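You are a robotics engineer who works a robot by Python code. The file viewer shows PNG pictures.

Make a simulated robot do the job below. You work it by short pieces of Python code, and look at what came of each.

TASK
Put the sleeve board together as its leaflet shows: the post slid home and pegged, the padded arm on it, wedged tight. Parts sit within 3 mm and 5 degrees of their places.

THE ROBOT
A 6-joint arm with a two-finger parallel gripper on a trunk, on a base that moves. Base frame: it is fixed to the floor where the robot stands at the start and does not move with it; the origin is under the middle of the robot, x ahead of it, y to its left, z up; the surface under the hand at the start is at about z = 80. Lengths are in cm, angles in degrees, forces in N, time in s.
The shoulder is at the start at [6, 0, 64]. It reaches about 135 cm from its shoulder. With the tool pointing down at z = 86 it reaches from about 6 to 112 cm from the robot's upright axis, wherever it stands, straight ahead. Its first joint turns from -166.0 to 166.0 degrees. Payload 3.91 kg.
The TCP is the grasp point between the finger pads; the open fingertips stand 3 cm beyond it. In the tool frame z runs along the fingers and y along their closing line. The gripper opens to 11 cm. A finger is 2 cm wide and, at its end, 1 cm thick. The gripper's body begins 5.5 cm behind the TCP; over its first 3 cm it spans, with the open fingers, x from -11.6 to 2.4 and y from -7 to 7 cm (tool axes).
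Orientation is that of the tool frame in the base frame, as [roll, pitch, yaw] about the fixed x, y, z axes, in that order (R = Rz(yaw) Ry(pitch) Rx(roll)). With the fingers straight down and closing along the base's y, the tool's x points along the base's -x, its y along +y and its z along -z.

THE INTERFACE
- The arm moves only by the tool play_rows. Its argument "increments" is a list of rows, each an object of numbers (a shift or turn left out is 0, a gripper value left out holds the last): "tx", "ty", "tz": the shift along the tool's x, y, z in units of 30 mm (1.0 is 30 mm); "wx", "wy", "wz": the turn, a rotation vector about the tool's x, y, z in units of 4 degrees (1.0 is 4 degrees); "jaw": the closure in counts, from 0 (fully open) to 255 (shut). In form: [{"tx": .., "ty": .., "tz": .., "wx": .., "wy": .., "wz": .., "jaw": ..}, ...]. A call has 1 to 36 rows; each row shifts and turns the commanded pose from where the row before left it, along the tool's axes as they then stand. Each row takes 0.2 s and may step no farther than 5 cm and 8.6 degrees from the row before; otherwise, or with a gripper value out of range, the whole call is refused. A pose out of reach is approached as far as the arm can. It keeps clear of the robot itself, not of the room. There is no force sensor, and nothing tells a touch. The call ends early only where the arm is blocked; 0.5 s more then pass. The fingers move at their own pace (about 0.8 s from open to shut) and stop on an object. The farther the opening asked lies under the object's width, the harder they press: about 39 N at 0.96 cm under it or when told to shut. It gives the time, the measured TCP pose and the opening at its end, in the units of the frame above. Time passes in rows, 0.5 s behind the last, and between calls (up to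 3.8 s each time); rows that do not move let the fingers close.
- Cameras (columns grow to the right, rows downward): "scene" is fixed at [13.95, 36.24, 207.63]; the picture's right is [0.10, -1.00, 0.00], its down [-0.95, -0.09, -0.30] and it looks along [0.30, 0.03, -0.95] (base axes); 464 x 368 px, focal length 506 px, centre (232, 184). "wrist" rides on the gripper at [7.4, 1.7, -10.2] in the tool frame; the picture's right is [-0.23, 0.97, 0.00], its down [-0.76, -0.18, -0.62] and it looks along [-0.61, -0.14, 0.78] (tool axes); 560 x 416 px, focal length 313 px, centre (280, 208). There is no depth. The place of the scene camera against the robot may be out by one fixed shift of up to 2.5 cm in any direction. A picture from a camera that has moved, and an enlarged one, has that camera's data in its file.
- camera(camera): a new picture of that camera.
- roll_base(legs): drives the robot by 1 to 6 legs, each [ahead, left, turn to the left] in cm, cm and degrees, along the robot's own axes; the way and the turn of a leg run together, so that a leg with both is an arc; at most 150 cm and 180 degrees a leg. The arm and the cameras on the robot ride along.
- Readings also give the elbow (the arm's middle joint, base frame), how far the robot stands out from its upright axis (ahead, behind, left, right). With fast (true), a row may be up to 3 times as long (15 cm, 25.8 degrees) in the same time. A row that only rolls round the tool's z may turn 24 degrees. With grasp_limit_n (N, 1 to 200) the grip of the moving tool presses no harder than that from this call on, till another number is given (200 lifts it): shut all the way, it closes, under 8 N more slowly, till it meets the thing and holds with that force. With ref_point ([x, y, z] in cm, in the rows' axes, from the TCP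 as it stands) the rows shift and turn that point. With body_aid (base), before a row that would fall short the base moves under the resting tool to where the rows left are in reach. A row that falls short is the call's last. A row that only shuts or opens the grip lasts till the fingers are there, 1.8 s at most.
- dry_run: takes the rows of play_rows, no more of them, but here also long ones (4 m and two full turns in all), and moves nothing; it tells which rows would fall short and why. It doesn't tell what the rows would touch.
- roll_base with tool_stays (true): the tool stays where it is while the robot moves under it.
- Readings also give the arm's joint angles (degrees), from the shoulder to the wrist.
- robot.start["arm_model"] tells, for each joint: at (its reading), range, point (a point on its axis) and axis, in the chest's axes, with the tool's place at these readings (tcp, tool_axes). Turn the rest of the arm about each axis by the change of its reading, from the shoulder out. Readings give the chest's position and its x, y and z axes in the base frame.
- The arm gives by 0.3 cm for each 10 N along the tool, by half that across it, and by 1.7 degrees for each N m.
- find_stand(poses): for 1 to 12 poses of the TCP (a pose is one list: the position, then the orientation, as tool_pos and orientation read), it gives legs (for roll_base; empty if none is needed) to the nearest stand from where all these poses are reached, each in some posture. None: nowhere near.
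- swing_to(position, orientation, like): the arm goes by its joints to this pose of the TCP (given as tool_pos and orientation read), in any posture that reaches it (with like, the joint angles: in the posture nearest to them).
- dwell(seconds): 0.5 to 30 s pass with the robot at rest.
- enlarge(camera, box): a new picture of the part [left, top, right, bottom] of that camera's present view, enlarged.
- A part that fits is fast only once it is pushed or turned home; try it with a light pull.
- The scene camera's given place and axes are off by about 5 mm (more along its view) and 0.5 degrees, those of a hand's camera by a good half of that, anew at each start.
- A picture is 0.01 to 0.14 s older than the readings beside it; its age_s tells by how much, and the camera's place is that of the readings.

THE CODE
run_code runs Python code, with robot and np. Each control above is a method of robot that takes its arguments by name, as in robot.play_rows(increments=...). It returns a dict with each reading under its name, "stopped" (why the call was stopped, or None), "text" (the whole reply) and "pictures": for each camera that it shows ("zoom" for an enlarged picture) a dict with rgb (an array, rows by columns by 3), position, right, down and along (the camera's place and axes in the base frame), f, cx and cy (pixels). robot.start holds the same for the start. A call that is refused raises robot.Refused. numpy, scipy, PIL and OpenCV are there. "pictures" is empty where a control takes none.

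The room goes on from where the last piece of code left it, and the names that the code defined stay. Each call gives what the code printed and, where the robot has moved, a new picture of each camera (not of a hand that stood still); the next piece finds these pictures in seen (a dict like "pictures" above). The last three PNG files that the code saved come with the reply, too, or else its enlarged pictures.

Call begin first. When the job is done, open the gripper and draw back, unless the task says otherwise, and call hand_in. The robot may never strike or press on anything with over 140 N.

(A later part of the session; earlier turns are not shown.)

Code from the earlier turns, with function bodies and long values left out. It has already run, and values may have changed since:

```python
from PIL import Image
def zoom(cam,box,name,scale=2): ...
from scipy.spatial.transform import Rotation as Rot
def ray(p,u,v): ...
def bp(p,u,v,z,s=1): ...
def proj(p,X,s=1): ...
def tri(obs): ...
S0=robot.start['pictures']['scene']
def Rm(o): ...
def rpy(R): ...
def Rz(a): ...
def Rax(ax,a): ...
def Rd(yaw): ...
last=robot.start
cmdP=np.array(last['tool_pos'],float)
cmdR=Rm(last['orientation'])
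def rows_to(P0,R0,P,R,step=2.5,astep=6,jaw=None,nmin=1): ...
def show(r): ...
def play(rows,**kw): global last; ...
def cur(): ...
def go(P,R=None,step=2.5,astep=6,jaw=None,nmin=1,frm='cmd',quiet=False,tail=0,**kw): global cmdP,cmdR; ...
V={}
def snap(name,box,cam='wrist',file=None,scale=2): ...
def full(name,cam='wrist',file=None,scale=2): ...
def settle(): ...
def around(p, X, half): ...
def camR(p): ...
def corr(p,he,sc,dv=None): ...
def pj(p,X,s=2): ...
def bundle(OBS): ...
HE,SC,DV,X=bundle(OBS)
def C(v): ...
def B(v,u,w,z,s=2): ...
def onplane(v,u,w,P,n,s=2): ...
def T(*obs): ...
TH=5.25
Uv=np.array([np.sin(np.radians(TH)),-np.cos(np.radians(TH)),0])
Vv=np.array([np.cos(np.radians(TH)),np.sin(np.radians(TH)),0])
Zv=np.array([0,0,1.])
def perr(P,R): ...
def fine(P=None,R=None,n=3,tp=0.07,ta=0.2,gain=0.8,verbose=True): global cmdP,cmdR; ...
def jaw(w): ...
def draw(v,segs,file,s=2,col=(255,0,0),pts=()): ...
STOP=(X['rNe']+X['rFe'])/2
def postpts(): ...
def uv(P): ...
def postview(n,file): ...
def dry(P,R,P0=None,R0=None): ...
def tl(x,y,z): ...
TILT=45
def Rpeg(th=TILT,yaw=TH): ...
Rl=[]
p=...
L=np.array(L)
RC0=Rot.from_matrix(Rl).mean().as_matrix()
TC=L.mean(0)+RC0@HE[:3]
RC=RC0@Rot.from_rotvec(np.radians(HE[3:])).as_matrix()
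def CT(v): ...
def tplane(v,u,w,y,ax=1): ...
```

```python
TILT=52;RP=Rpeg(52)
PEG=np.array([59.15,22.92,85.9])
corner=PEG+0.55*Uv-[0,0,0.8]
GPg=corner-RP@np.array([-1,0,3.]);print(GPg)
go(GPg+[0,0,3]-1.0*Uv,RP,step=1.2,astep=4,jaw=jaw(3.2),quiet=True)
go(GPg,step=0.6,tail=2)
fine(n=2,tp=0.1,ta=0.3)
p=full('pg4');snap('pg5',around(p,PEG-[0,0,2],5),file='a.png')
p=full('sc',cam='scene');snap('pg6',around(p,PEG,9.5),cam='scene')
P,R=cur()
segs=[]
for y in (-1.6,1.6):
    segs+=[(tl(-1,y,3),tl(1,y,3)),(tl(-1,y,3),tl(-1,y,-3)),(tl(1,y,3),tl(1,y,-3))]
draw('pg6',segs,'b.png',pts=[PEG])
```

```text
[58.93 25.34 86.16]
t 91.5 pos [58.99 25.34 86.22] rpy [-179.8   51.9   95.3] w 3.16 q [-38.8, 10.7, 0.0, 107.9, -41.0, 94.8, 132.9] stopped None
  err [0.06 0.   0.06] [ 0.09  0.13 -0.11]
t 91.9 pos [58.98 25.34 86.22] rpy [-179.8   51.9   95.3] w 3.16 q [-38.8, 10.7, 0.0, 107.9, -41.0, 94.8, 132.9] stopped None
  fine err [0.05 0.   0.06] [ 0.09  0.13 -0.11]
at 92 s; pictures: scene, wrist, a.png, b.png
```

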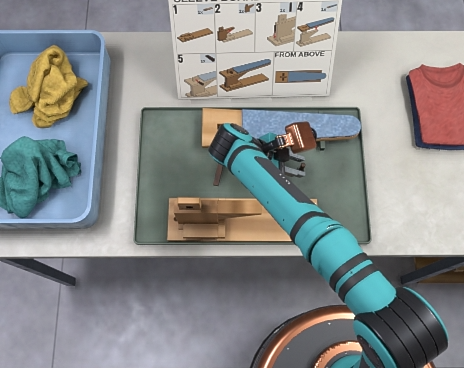

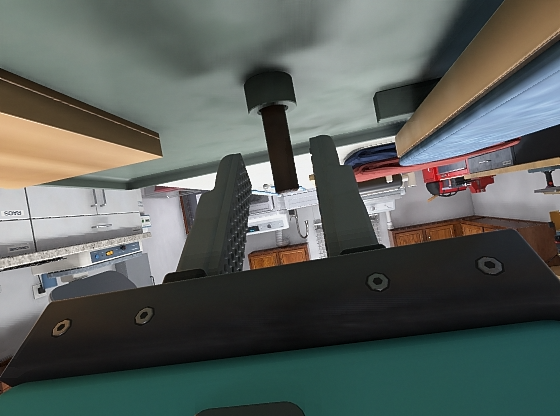

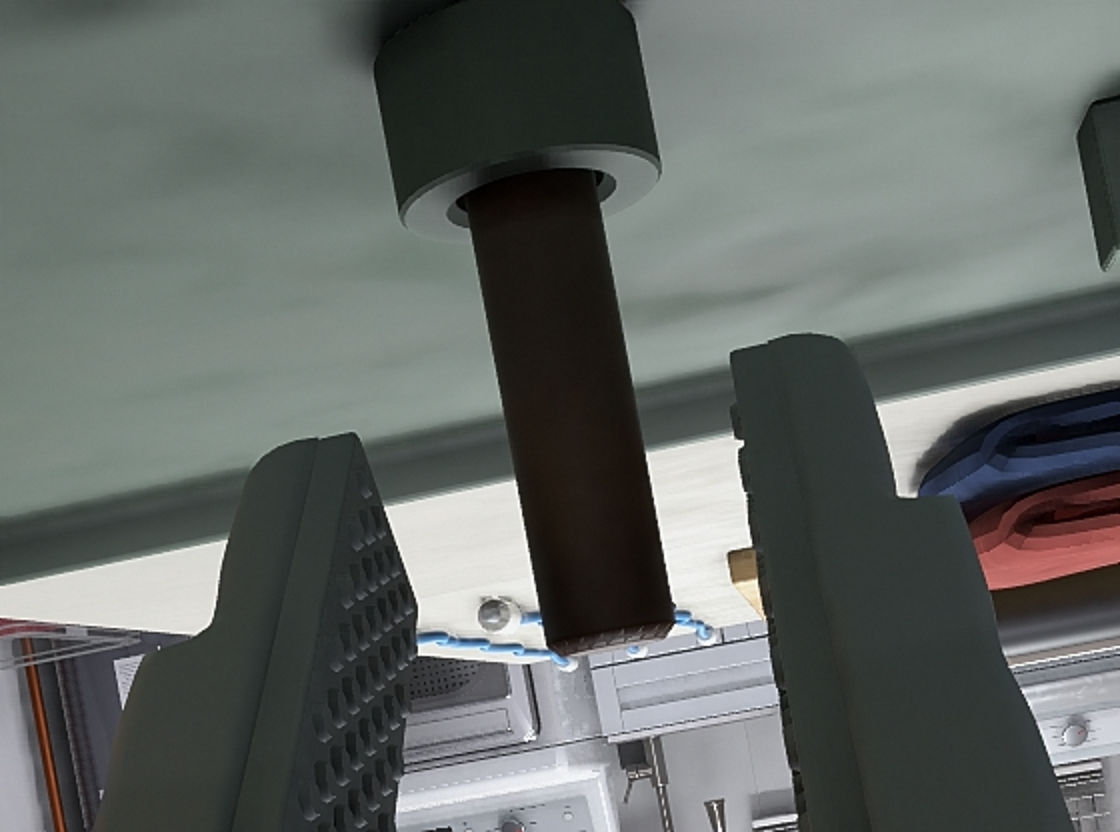

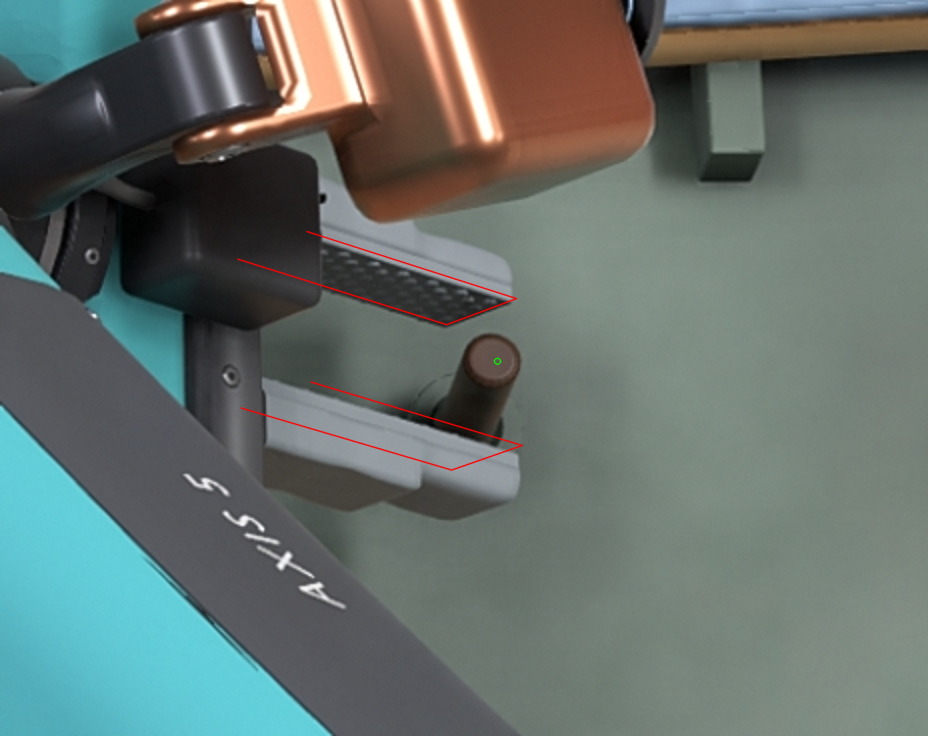

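```python
c_t=np.array([-1,0,3.]);u_t=RP.T@Uv;z_t=RP.T@Zv
o,d=ray(CT('pg5'),610/2,634/2);Q=o+d*((c_t-0.55*u_t-o)@u_t)/(d@u_t);print('peg top in tool',Q,(Q-c_t)@z_t)
o,d=ray(CT('pg5'),533/2,185/2);Q2=o+d*((c_t-0.55*u_t-o)@u_t)/(d@u_t);print('peg low in tool',Q2,(Q2-c_t)@z_t)
dy=(Q[1]+Q2[1])/2
if abs(dy)>0.05: go(cmdP+dy*RP[:,1],tail=2)
show(play([dict(jaw=jaw(1.9))]+[dict(tx=0.0)]))
show(play([dict(jaw=255)]+[dict(tx=0.0)]*3,grasp_limit_n=22))
snap('pg7',[220,50,380,169+40],file='a.png')
go(cmdP+[0,0,2.5],step=0.4,tail=1)
go(cmdP+[0,0,4],step=1,tail=2)
snap('pg8',[220,50,380,169+40],file='b.png');
```

```text
peg top in tool [-1.11  0.07  2.22] 0.5639186336178309
peg low in tool [2.13 0.13 4.75] -3.539651393739815
t 92.7 pos [59.14 25.43 86.33] rpy [-179.8   51.9   95.3] w 3.16 q [-38.8, 10.8, 0.0, 107.8, -41.0, 94.8, 132.8] stopped None
  err [0.11 0.08 0.17] [ 0.09  0.13 -0.11]
t 93.5 pos [59.09 25.31 86.27] rpy [-179.7   51.9   95.4] w 1.84 q [-38.8, 10.8, 0.0, 107.9, -41.1, 94.8, 132.8] stopped None
t 95.1 pos [58.99 25.41 86.28] rpy [180.   51.7  95.2] w 1.06 q [-38.8, 10.7, 0.0, 107.9, -41.1, 94.7, 132.9] stopped None
t 96.9 pos [59.08 25.33 88.72] rpy [-179.9   51.8   95.3] w 1.06 q [-38.8, 9.8, 0.0, 106.3, -41.2, 96.7, 131.1] stopped None
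  err [ 0.05 -0.02  0.06] [ 0.19  0.08 -0.03]
t 98.2 pos [58.95 25.26 92.83] rpy [-179.9   51.8   95.3] w 1.06 q [-38.7, 8.3, 0.0, 103.6, -41.7, 99.7, 128.3] stopped None
  err [-0.08 -0.09  0.17] [ 0.19  0.08 -0.03]
at 98 s; pictures: scene, wrist, a.png, b.png
```

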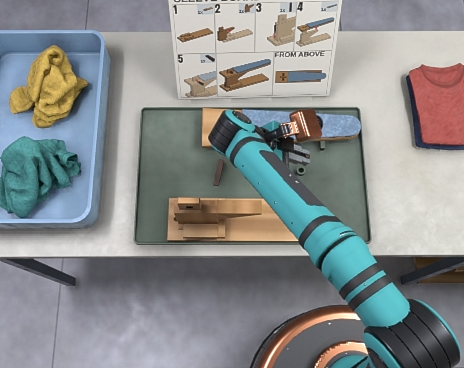

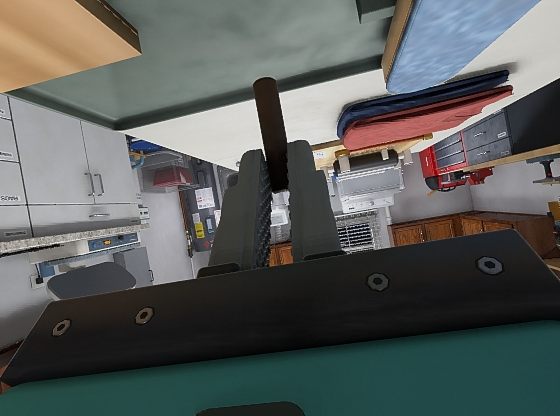

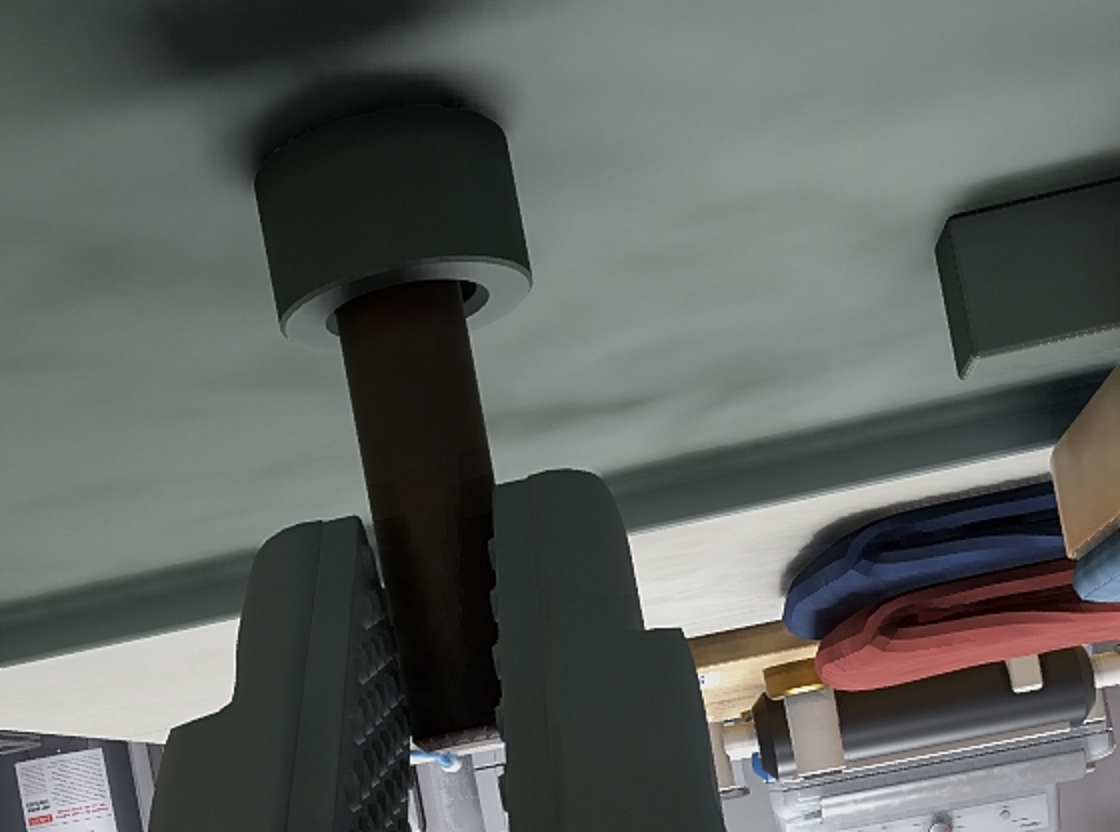

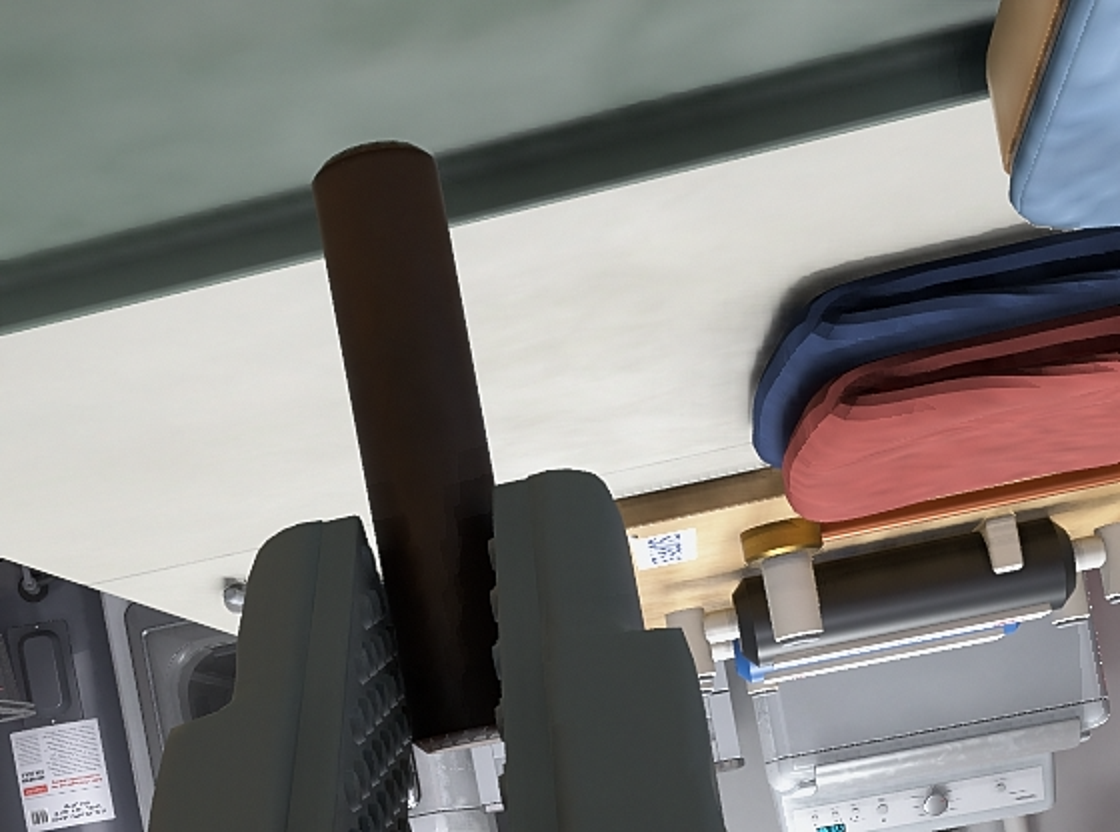

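```python
def axis_pt(v,l,r,dia,tool=True):
    p=CT(v) if tool else C(v)
    o,d1=ray(p,l[0]/2,l[1]/2);o,d2=ray(p,r[0]/2,r[1]/2)
    a=np.arccos(d1@d2)/2;m=(d1+d2)/np.linalg.norm(d1+d2)
    return o+m*dia/2/np.sin(a)
def rel(Q): return np.array([(Q-c_t)@u_t,Q[1],(Q-c_t)@z_t])
print(rel(axis_pt('pg5',(546,640),(674,618),1.2)),rel(axis_pt('pg5',(469,212),(598,190),1.2)))
print(rel(axis_pt('pg8',(313,181),(436,157),1.2)),rel(axis_pt('pg8',(366,478),(490,455),1.2)))
HOLE=B('F1',526,318,81.98);print(HOLE,uv(HOLE),uv(B('F1',377,397,81.98)),uv(B('F1',703,324,81.98)),uv(B('F1',177,283,81.98)),uv(B('F1',841,125,81.98)))
PB=c_t-0.55*u_t-4.85*z_t  # peg bottom in the tool frame
def tcp_for(pb,R=None): return np.array(pb)-(RP if R is None else R)@PB
tgt=tcp_for(HOLE-2.0*Uv+[0,0,3]);print(tgt)
go([59,26,103],quiet=True)
print(dry([55,58,103],RP))
go([55,58,103],quiet=True)
go([tgt[0],tgt[1],101],quiet=True)
print(dry(tgt-[0,0,4.5],RP))
go(tgt+[0,0,2],step=1.2,quiet=True);fine(n=1)
full('ph0',file='a.png');
```

```text
[-0.15  0.04  0.5 ] [-0.26  0.08 -3.49]
[-0.21 -0.1  -4.98] [-0.31 -0.1  -2.06]
[42.74 53.94 81.98] [-10.49  -0.18  81.98] [-9.71 -2.94 81.98] [-9.68  2.68 81.98] [-12.43  -5.65  81.98] [-12.43   5.29  81.98]
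[42.33 58.35 90.89]
would fall short: row 4, 5, 6, 7 (row 4: joint 5 at its end (1 is at the shoulder); short by 4.5 cm and 1.0 degrees; no clear posture reaches the last pose from here; it does with the base 0.0 cm ahead and 20.0 to the left; it does with the tool turned by [11.0, -6.0, 8.0] degrees about the base axes; with body_aid the robot looks for a place from which the rows are in reach)
every row is in reach
t 106.7 pos [46.9  46.21 92.36] rpy [-179.6   50.1   95.8] w 1.06 q [-57.4, 15.2, 0.0, 94.6, -30.1, 110.4, 141.8] stopped None
  fine err [  4.57 -12.14  -0.53] [1.87 0.43 0.24]
at 107 s; pictures: scene, wrist, a.png
```

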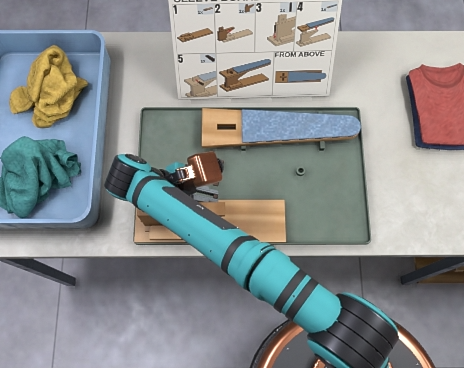

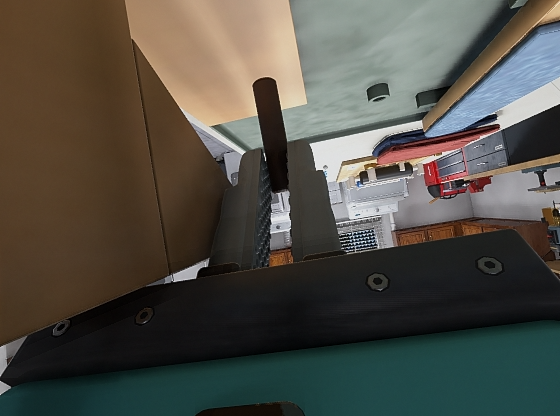

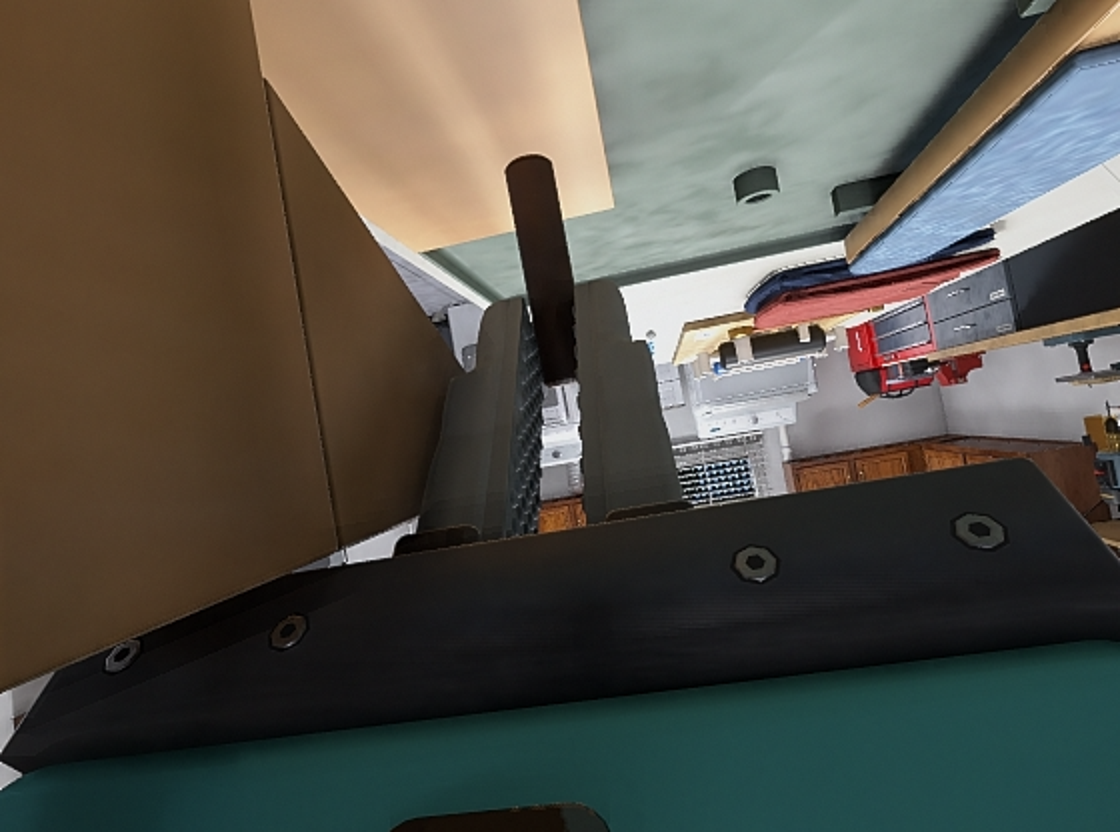

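```python
print(last['text'])
snap('x1',[100,130,300,288],cam='scene',file='a.png')
snap('x2',[120,185,197,250],cam='scene',file='b.png')
snap('x3',[220,180,300,250],cam='scene',file='c.png');
```

```text
clock: 106.7
tool_pos: [46.9, 46.21, 92.36]
orientation: [-179.6, 50.1, 95.8]
width: 1.06
joint angles: [-57.4, 15.2, 0.0, 94.6, -30.1, 110.4, 141.8]
elbow: [16.91, 17.16, 120.01]
out of reach, approached as far as the arm can: row 3 (row 3: the arm would meet the robot's body; short by 0.4 cm and 0.0 degrees)
joints allow a turn about the tool's z of: [0.0, -280.0]
robot x, y, heading: [-0.01, 0.01, -0.1]
stands out: [53.7, 30.5, 68.6, 30.5]
chest position: [6.16, 0.21, 63.92]
chest axes: [[1.0, 0.0014, -0.0029], [-0.0014, 1.0, -0.003], [0.0029, 0.003, 1.0]]
at 107 s; pictures: a.png, b.png, c.png
```

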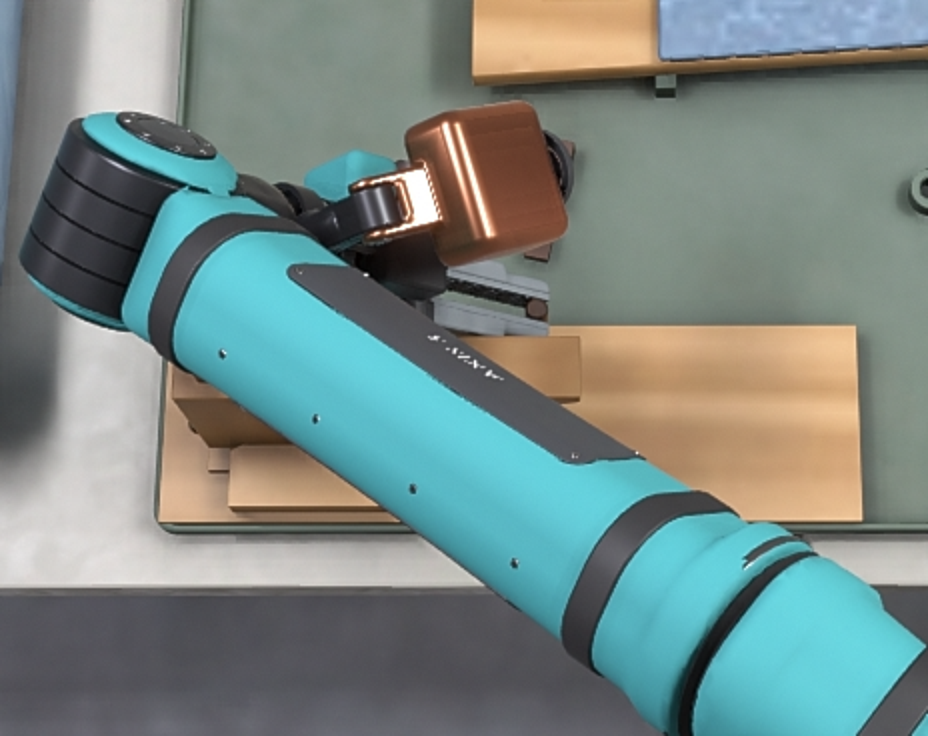

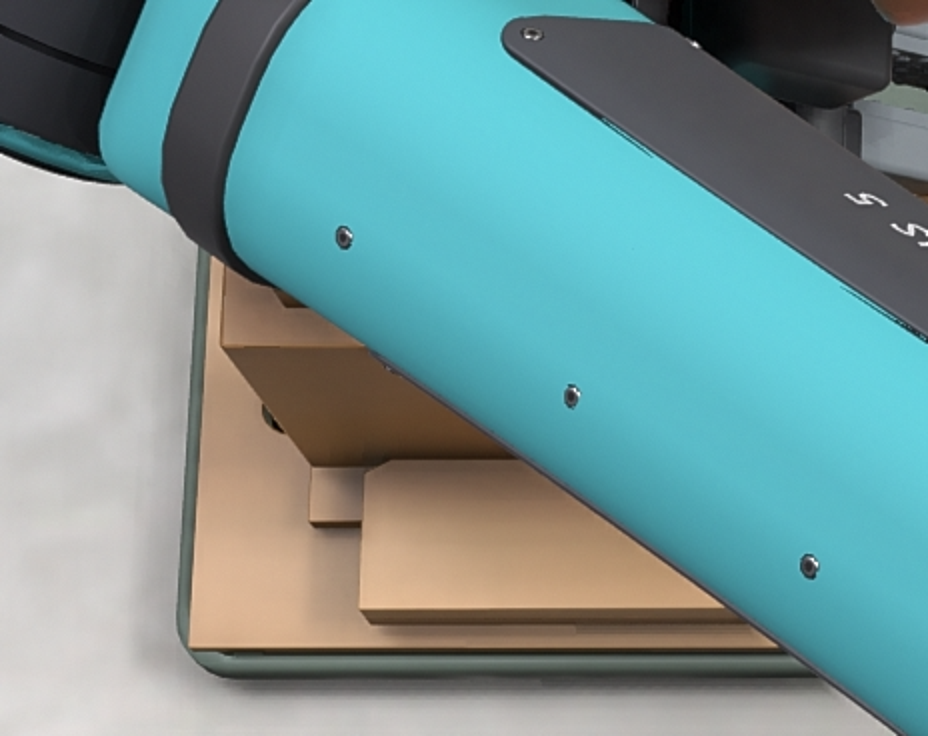

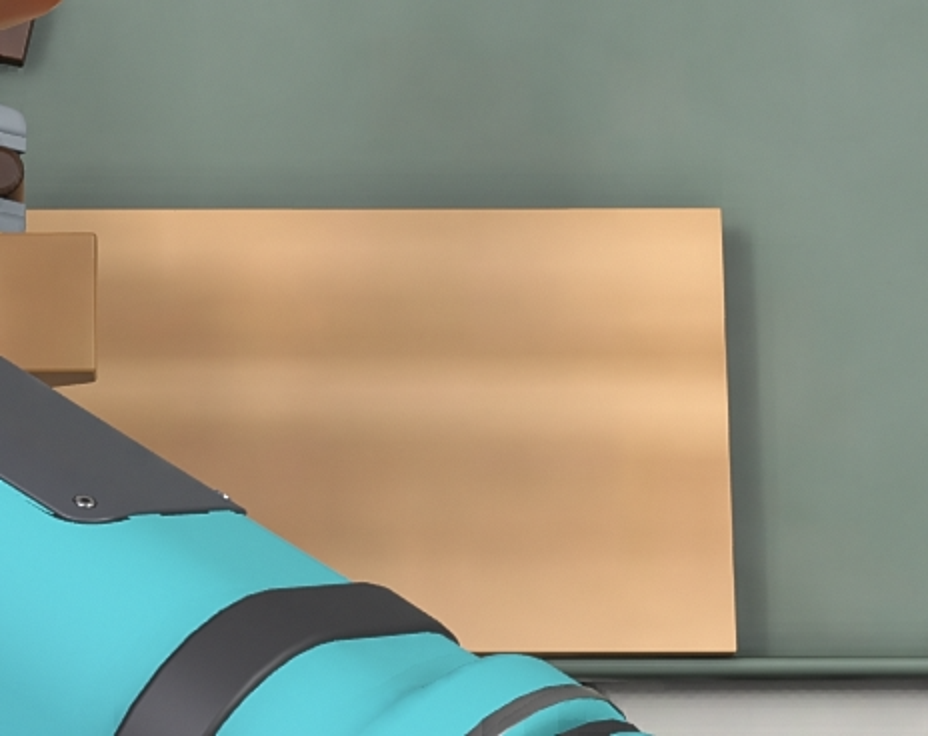

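```python
class Short(Exception): pass
def play(rows,**kw):
    global last
    for i in range(0,len(rows),36):
        r=robot.play_rows(increments=rows[i:i+36],**kw)
        last=r
        if r['stopped'] or 'out of reach' in r['text'] or 'short by' in r['text']:
            sync();raise Short(r['text'])
    return r
def sync():
    global cmdP,cmdR
    cmdP,cmdR=cur()
def go(P,R=None,step=2.5,astep=6,jaw=None,nmin=1,quiet=False,tail=0,tol=0.8,**kw):
    global cmdP,cmdR
    if R is None: R=cmdR
    P=np.array(P,float)
    t=dry(P,R)
    if 'every row is in reach' not in t: raise Short('DRY '+t)
    rows=rows_to(cmdP,cmdR,P,R,step,astep,jaw,nmin)+[dict(tx=0.0)]*tail
    r=play(rows,**kw)
    cmdP,cmdR=P.copy(),R.copy()
    e,a=perr(P,R)
    if not quiet: show(r);print('  err',e,a)
    if np.linalg.norm(e)>tol: raise Short('off by %s %s'%(e,a))
    return r
_fine=fine
def fine(*a,**k):
    e,an=perr(cmdP,cmdR)
    if np.linalg.norm(e)>0.8: raise Short('too far for fine')
    return _fine(*a,**k)
sync()
go(cmdP+[0.7,0,1.0],Rax(Vv,4)@cmdR,step=0.4,tail=2,tol=2)
```

```text
t 108.2 pos [47.82 45.96 93.09] rpy [178.1  49.2  94. ] w 1.06 q [-57.0, 14.9, 0.0, 93.9, -30.9, 110.0, 141.9] stopped None
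  err [ 0.22 -0.25 -0.27] [-2.96 -1.77 -0.1 ]
at 108 s; pictures: scene, wrist
```

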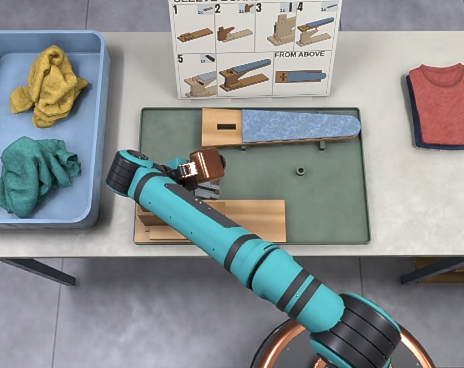

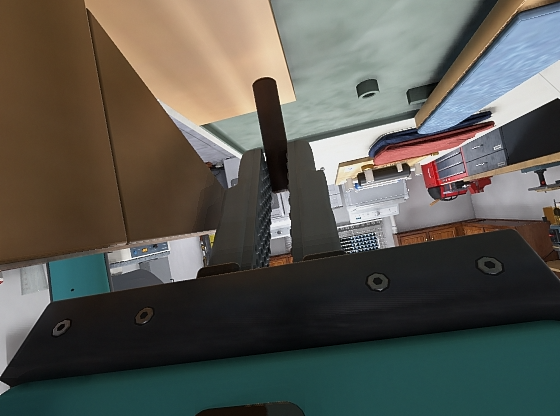

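```python
sync()
go(cmdP+[1.0,-2.5,1.5],Rpeg(45),step=0.8,tail=2)
go(cmdP+[3,-4,5],Rpeg(35),step=1.2,tail=2)
go([57,26,101],Rpeg(35),tail=2)
snap('x4',[125,175,300,260],cam='scene',file='a.png');
```

```text
t 109.5 pos [48.68 43.7  94.79] rpy [-179.8   44.9   95.5] w 1.06 q [-54.6, 12.3, 0.0, 94.4, -28.9, 107.9, 139.0] stopped None
  err [-0.14  0.24  0.2 ] [0.09 0.15 0.11]
t 111.2 pos [51.55 39.62 99.64] rpy [-179.6   34.9   95.5] w 1.06 q [-49.1, 8.2, 0.0, 92.1, -25.1, 104.2, 132.9] stopped None
  err [-0.27  0.16  0.05] [0.07 0.34 0.02]
t 112.9 pos [ 56.91  25.95 101.22] rpy [-179.5   34.9   95.6] w 1.06 q [-37.1, 2.7, 0.0, 97.0, -29.4, 99.3, 121.9] stopped None
  err [-0.09 -0.05  0.22] [0.06 0.42 0.06]
at 113 s; pictures: scene, wrist, a.png
```

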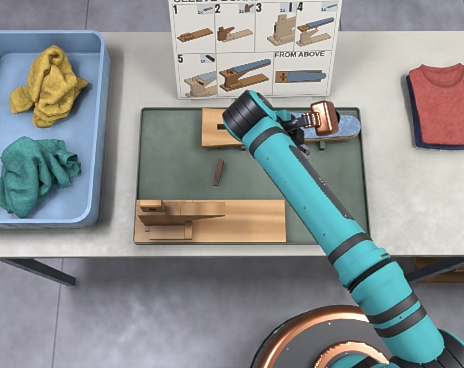

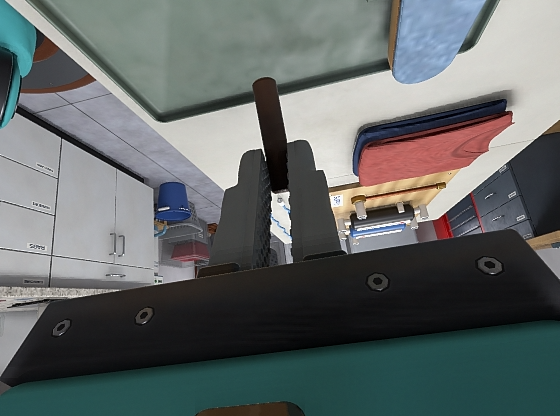

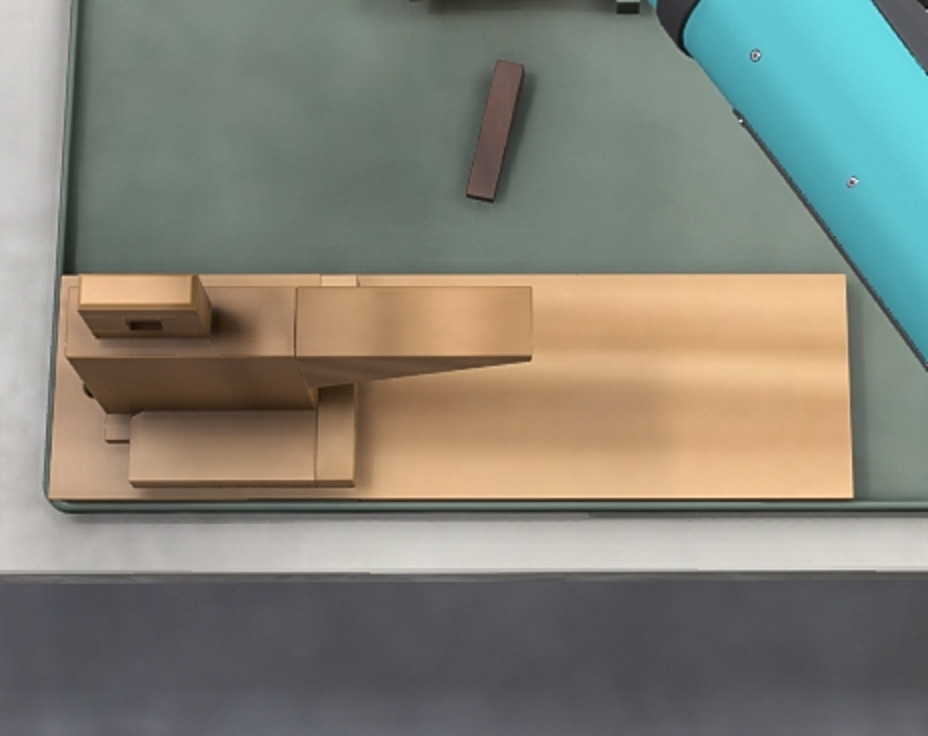

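```python
GPk=np.array([59.06,25.36,86.24])
go(GPk+[0,0,6],RP,step=1.5,astep=4,quiet=True)
go(GPk+[0,0,1.9],step=0.8,quiet=True);fine(n=2,tp=0.12,ta=0.35)
snap('pg9',[200,40,360,199],file='a.png');
```

```text
t 117.8 pos [59.02 25.37 88.08] rpy [179.8  52.   95.1] w 1.06 q [-38.8, 10.1, 0.0, 106.7, -41.4, 96.4, 131.8] stopped None
  fine err [-0.04  0.01 -0.06] [ 0.01 -0.12  0.01]
at 118 s; pictures: scene, wrist, a.png
```

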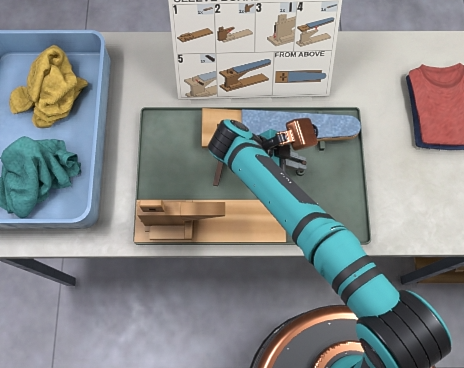

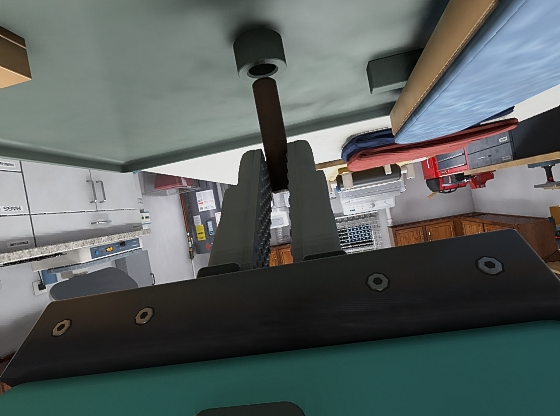

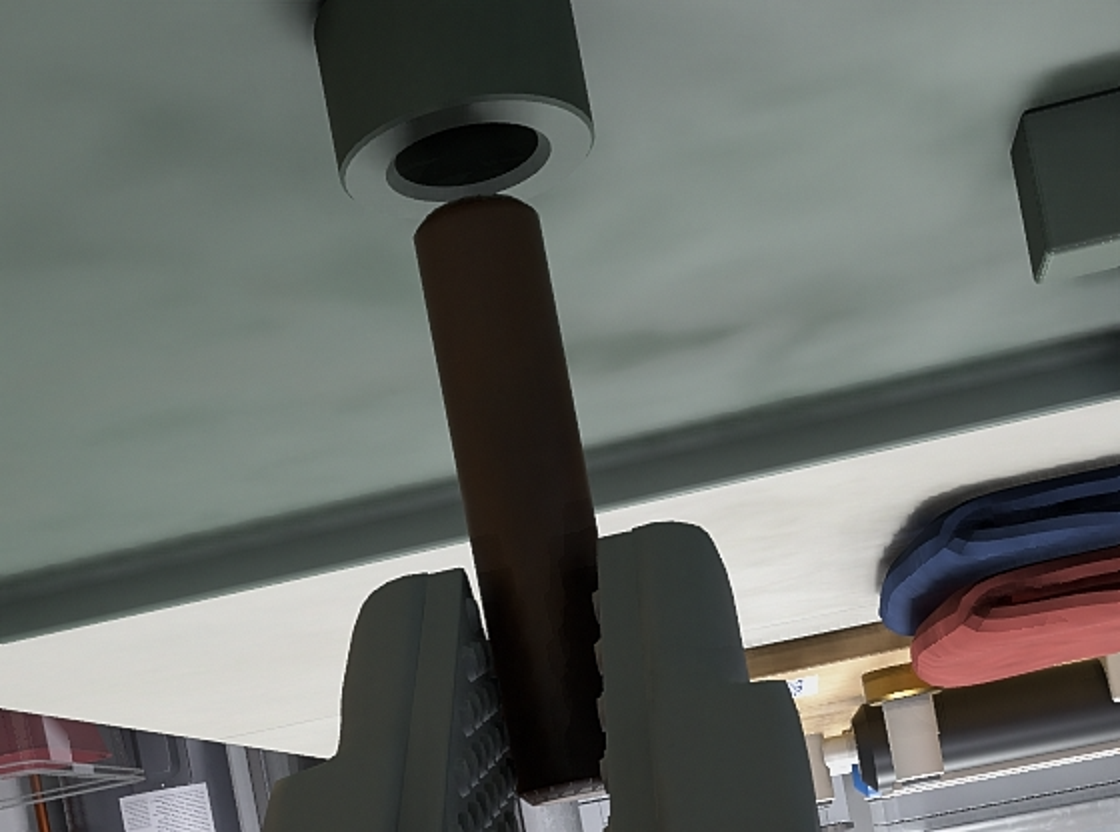

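```python
go(GPk+[0,0,0.1],step=0.3,tail=2)
snap('pg10',[200,40,360,199],file='a.png');
```

```text
t 119.7 pos [59.11 25.29 86.39] rpy [179.8  52.   95. ] w 1.06 q [-38.8, 10.7, 0.0, 107.9, -41.2, 94.9, 133.0] stopped None
  err [ 0.05 -0.07  0.05] [ 0.01 -0.12 -0.09]
at 120 s; pictures: scene, wrist, a.png
```

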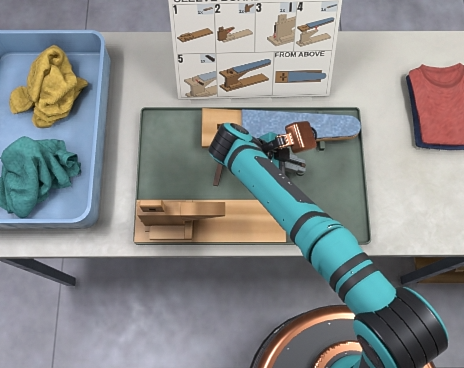

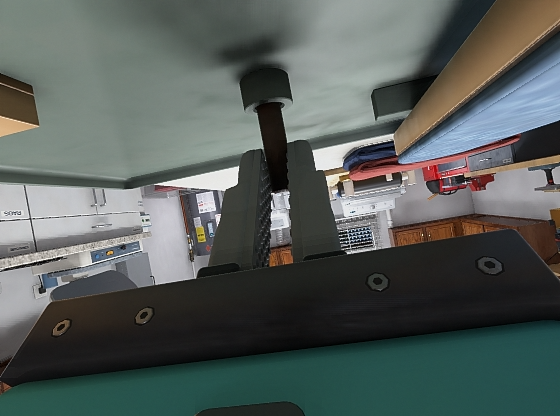

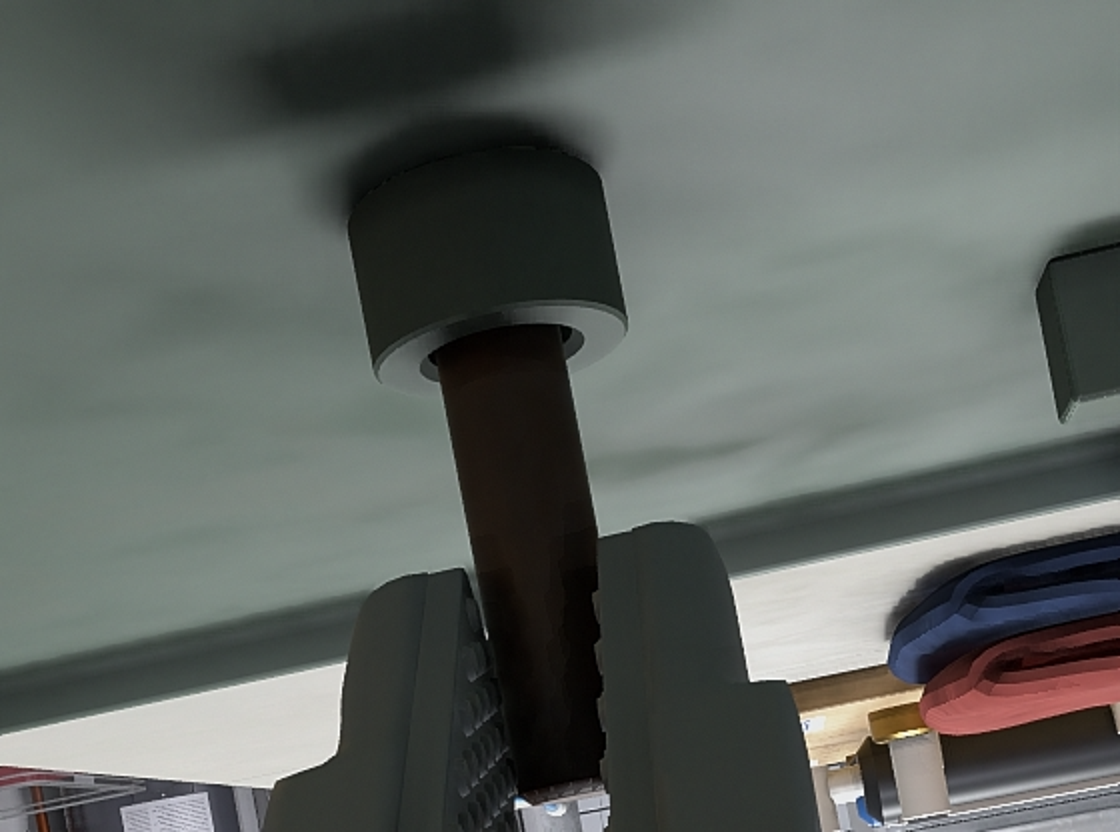

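```python
show(play([dict(jaw=jaw(3.2))]+[dict(tx=0.0)]))
go(cmdP-1.5*Uv+[0,0,3],step=1,quiet=True)
go([57,28,98],Rpeg(35),quiet=True)
go([55,35,110],Rd(-85),quiet=True,jaw=jaw(7))
go([42,64,110],Rd(-85),quiet=True);show(settle())
p=full('as0');snap('as1',around(p,[42,57,88],12),file='a.png');
```

```text
t 120.6 pos [59.11 25.24 86.41] rpy [179.9  52.   95.1] w 3.19 q [-38.8, 10.7, 0.0, 107.9, -41.3, 94.9, 132.9] stopped None
t 128.4 pos [ 42.13  64.   110.02] rpy [-179.8    0.2   95.3] w 6.97 q [-60.7, 14.4, 0.0, 69.4, -0.1, 96.2, 145.5] stopped None
at 128 s; pictures: scene, wrist, a.png
```

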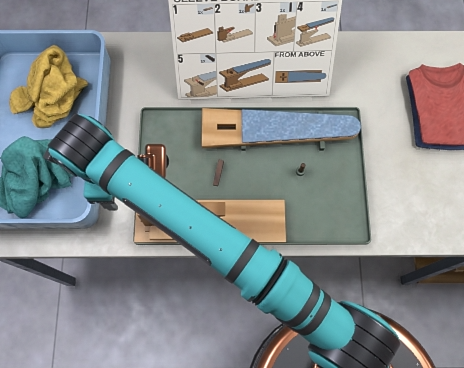

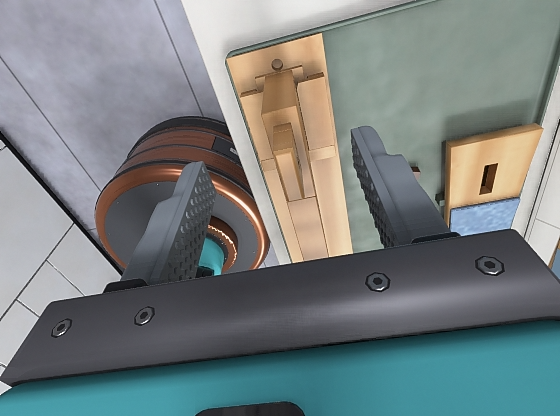

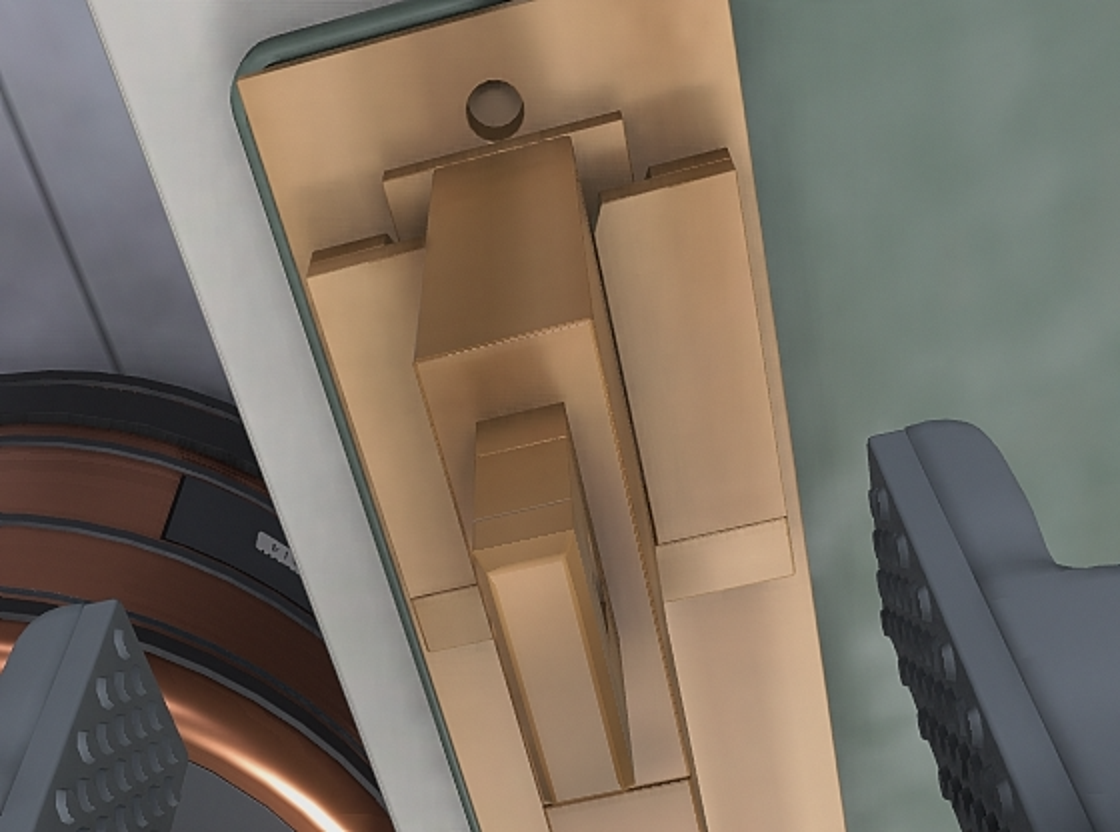

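```python
for n,(u,w,z) in dict(hole=(495,110,81.98),bLN=(237,79,81.98),rNo=(307,277,83.8),rFo=(736,168,83.8),rFoe=(786,517,83.8),rNoe=(412,599,83.8),kN=(415,362,93.85),kF=(592,321,93.85),jN=(546,806,93.85),jF=(690,778,93.85),fN=(384,179,82.7),fF=(622,119,82.7)).items(): print(n,uv(B('as1',u,w,z)))
for n,(u,w,z) in dict(RF=(721,209,81.98),RN=(736,652,81.98),nF=(96,233,93.85),nN=(96,370,93.85)).items(): print(n,uv(B('x3',u,w,z)))
print(uv(B('x2',189,648,81.98)))
```

```text
hole [-18.54  -0.77  81.98]
bLN [-20.5   -6.24  81.98]
rNo [-16.48  -5.71  83.8 ]
rFo [-16.6    4.23  83.8 ]
rFoe [-7.85  4.27 83.8 ]
rNoe [-7.73 -5.62 83.8 ]
kN [-17.83  -2.32  93.85]
kF [-17.84   0.8   93.85]
jN [-7.84 -2.2  93.85]
jF [-7.87  0.88 93.85]
fN [-17.86  -3.54  82.7 ]
fF [-17.88   1.99  82.7 ]
RF [17.21  5.18 81.98]
RN [17.29 -5.77 81.98]
nF [ 2.12  1.13 93.85]
nN [ 2.16 -1.98 93.85]
[-20.62  -6.11  81.98]
at 128 s; pictures: none, as the robot has not moved
```

```python
def W(u,v,z): return np.array([STOP[0],STOP[1],0])+u*Uv+v*Vv+z*Zv
RA=Rd(-90+5.8)
go(W(-11.1,-0.69,103),RA,quiet=True);fine(n=1)
go(W(-11.1,-0.69,94.45),step=1.2,quiet=True);fine(n=2,tp=0.12,ta=0.35)
show(play([dict(jaw=jaw(3.8))]+[dict(tx=0.0)]))
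show(play([dict(jaw=255)]+[dict(tx=0.0)]*2,grasp_limit_n=200))
go(cmdP+2.0*Uv+0.25*Vv,step=0.3,tail=2)
```

```text
t 131.2 pos [ 42.25  54.65 102.91] rpy [179.8   0.3  96.2] w 6.97 q [-56.7, 5.4, 0.0, 88.3, -0.4, 86.1, 140.6] stopped None
  fine err [ 0.08  0.15 -0.09] [-0.28 -0.23  0.4 ]
t 134.3 pos [42.08 54.57 94.5 ] rpy [179.7  -0.3  95.8] w 6.97 q [-56.6, 5.7, 0.0, 96.9, -0.1, 76.9, 141.0] stopped None
  fine err [-0.09  0.07  0.05] [ 0.33 -0.27 -0.  ]
t 136.8 pos [42.2  54.49 94.41] rpy [-180.    -0.6   95.6] w 3.77 q [-56.5, 5.7, 0.0, 96.8, 0.3, 76.9, 140.8] stopped None
t 137.8 pos [42.25 54.46 94.41] rpy [179.7  -0.4  95.8] w 3.16 q [-56.6, 5.7, 0.0, 96.8, 0.0, 76.9, 140.8] stopped None
t 139.7 pos [42.25 52.58 94.38] rpy [-179.9   -0.5   95.8] w 3.16 q [-55.3, 4.3, 0.0, 98.4, 0.3, 76.7, 139.4] stopped None
  err [-0.35  0.05 -0.07] [0.49 0.15 0.  ]
at 140 s; pictures: scene, wrist
```

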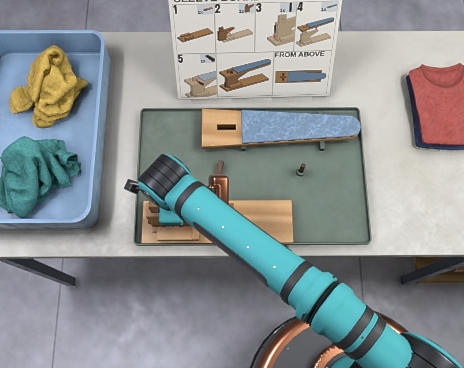

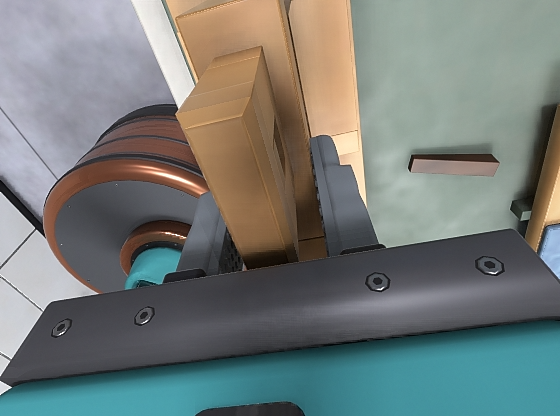

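```python
go(cmdP+6.6*Uv+0.7*Vv,step=0.4,tail=2)
show(play([dict(jaw=jaw(6.5))]+[dict(tx=0.0)]))
go(cmdP+[0,0,5],step=1.2,quiet=True)
go(cmdP+[0,0,9],quiet=True)
go([42,58,110],Rd(-85),quiet=True);show(settle())
p=full('as2');snap('as3',around(p,W(-6,0,87),12),file='a.png');
```

```text
t 143.6 pos [43.78 45.96 94.35] rpy [-179.7   -0.6   95.5] w 3.16 q [-50.5, 0.2, 0.0, 103.2, 0.7, 76.3, 134.7] stopped None
  err [-0.13 -0.07 -0.1 ] [ 0.57  0.36 -0.3 ]
t 144.4 pos [43.69 45.94 94.27] rpy [180.   -0.1  95.7] w 6.47 q [-50.7, 0.2, 0.0, 103.3, -0.1, 76.2, 135.2] stopped None
t 149.2 pos [ 41.93  57.95 109.91] rpy [179.9  -0.3  95.2] w 6.47 q [-58.3, 8.5, 0.0, 77.1, 0.1, 93.8, 143.2] stopped None
at 149 s; pictures: scene, wrist, a.png
```

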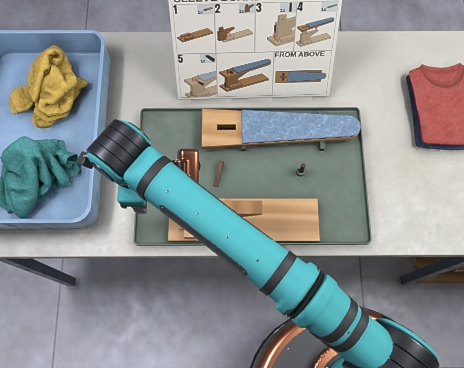

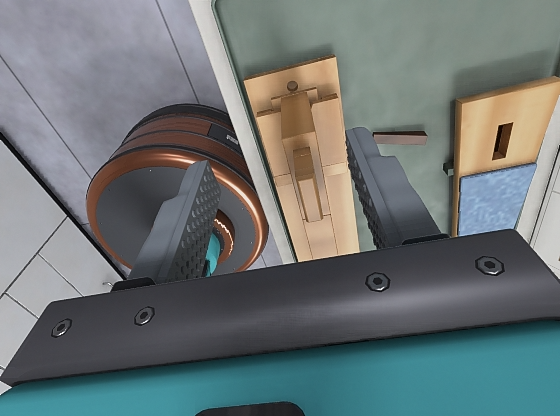

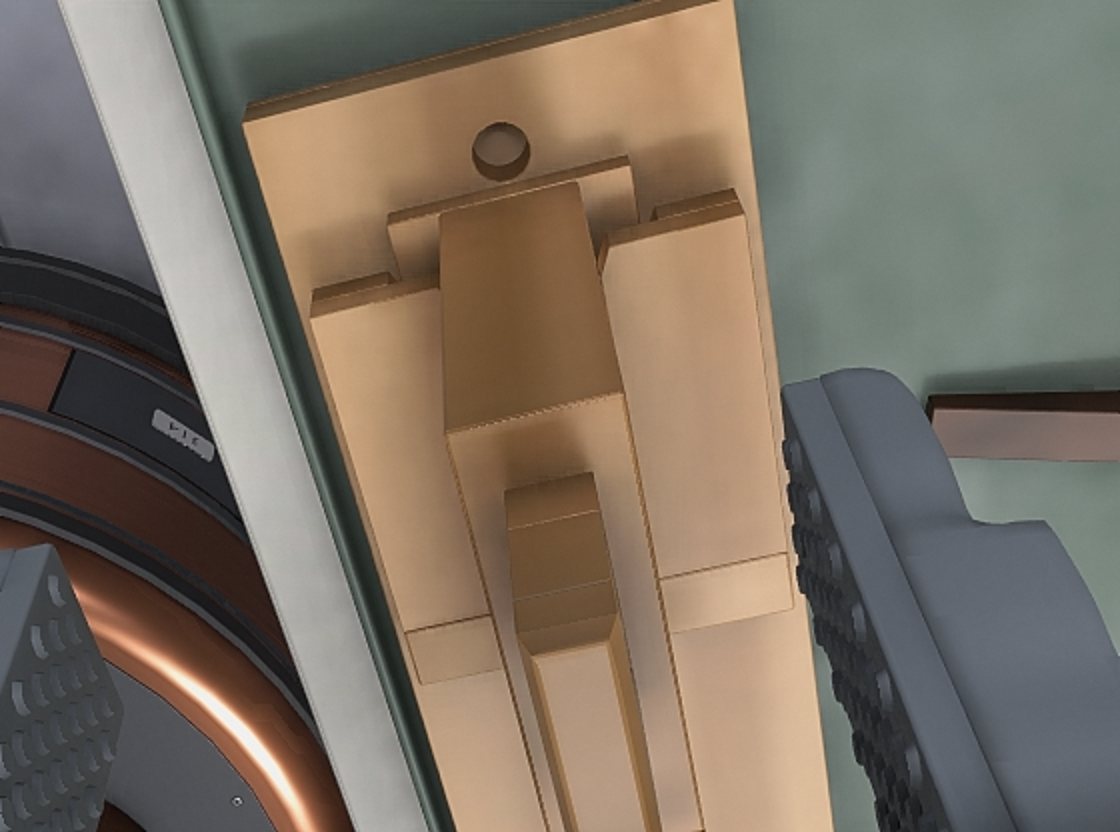

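```python
for n,(u,w,z) in dict(hole=(501,151,81.98),bLN=(244,122,81.98),rNo=(310,319,83.8),rFo=(744,212,83.8),rFoe=(787,552,83.8),rNoe=(406,631,83.8),kN=(447,434,93.85),kF=(623,393,93.85),fN=(387,225,82.7),fF=(631,165,82.7)).items(): print(n,uv(B('as3',u,w,z)))
HOLE=B('as3',501,151,81.98)
print(B('S0x',76,283,0,1),B('S0x',405,283,0,1))
go([48,12,116],Rd(-85),quiet=True)
r=robot.roll_base(legs=[[-1,30,0]]);last=r;print(r['text']);sync()
```

```text
hole [-10.25  -0.13  81.98]
bLN [-12.18  -5.55  81.98]
rNo [-8.17 -5.08 83.8 ]
rFo [-8.3   4.82 83.8 ]
rFoe [ 0.42  4.86 83.8 ]
rNoe [ 0.46 -4.97 83.8 ]
kN [-9.45 -1.69 93.85]
kF [-9.49  1.38 93.85]
fN [-9.47 -2.96 82.7 ]
fF [-9.5   2.62 82.7 ]
[ 31.59 101.66   0.  ] [ 44.71 -30.69   0.  ]
clock: 155.7
tool_pos: [46.43, 41.49, 115.67]
orientation: [179.9, -0.4, 95.5]
width: 6.47
joint angles: [-15.5, -14.3, 0.0, 94.6, 0.3, 99.4, 100.5]
elbow: [-4.97, 26.83, 122.55]
robot x, y, heading: [-1.25, 29.41, 0.6]
stands out: [55.1, 30.5, 30.5, 30.5]
chest position: [4.88, 29.53, 63.76]
chest axes: [[1.0, 0.008, -0.0017], [-0.008, 1.0, 0.0002], [0.0017, -0.0002, 1.0]]
at 156 s; pictures: scene, wrist
```

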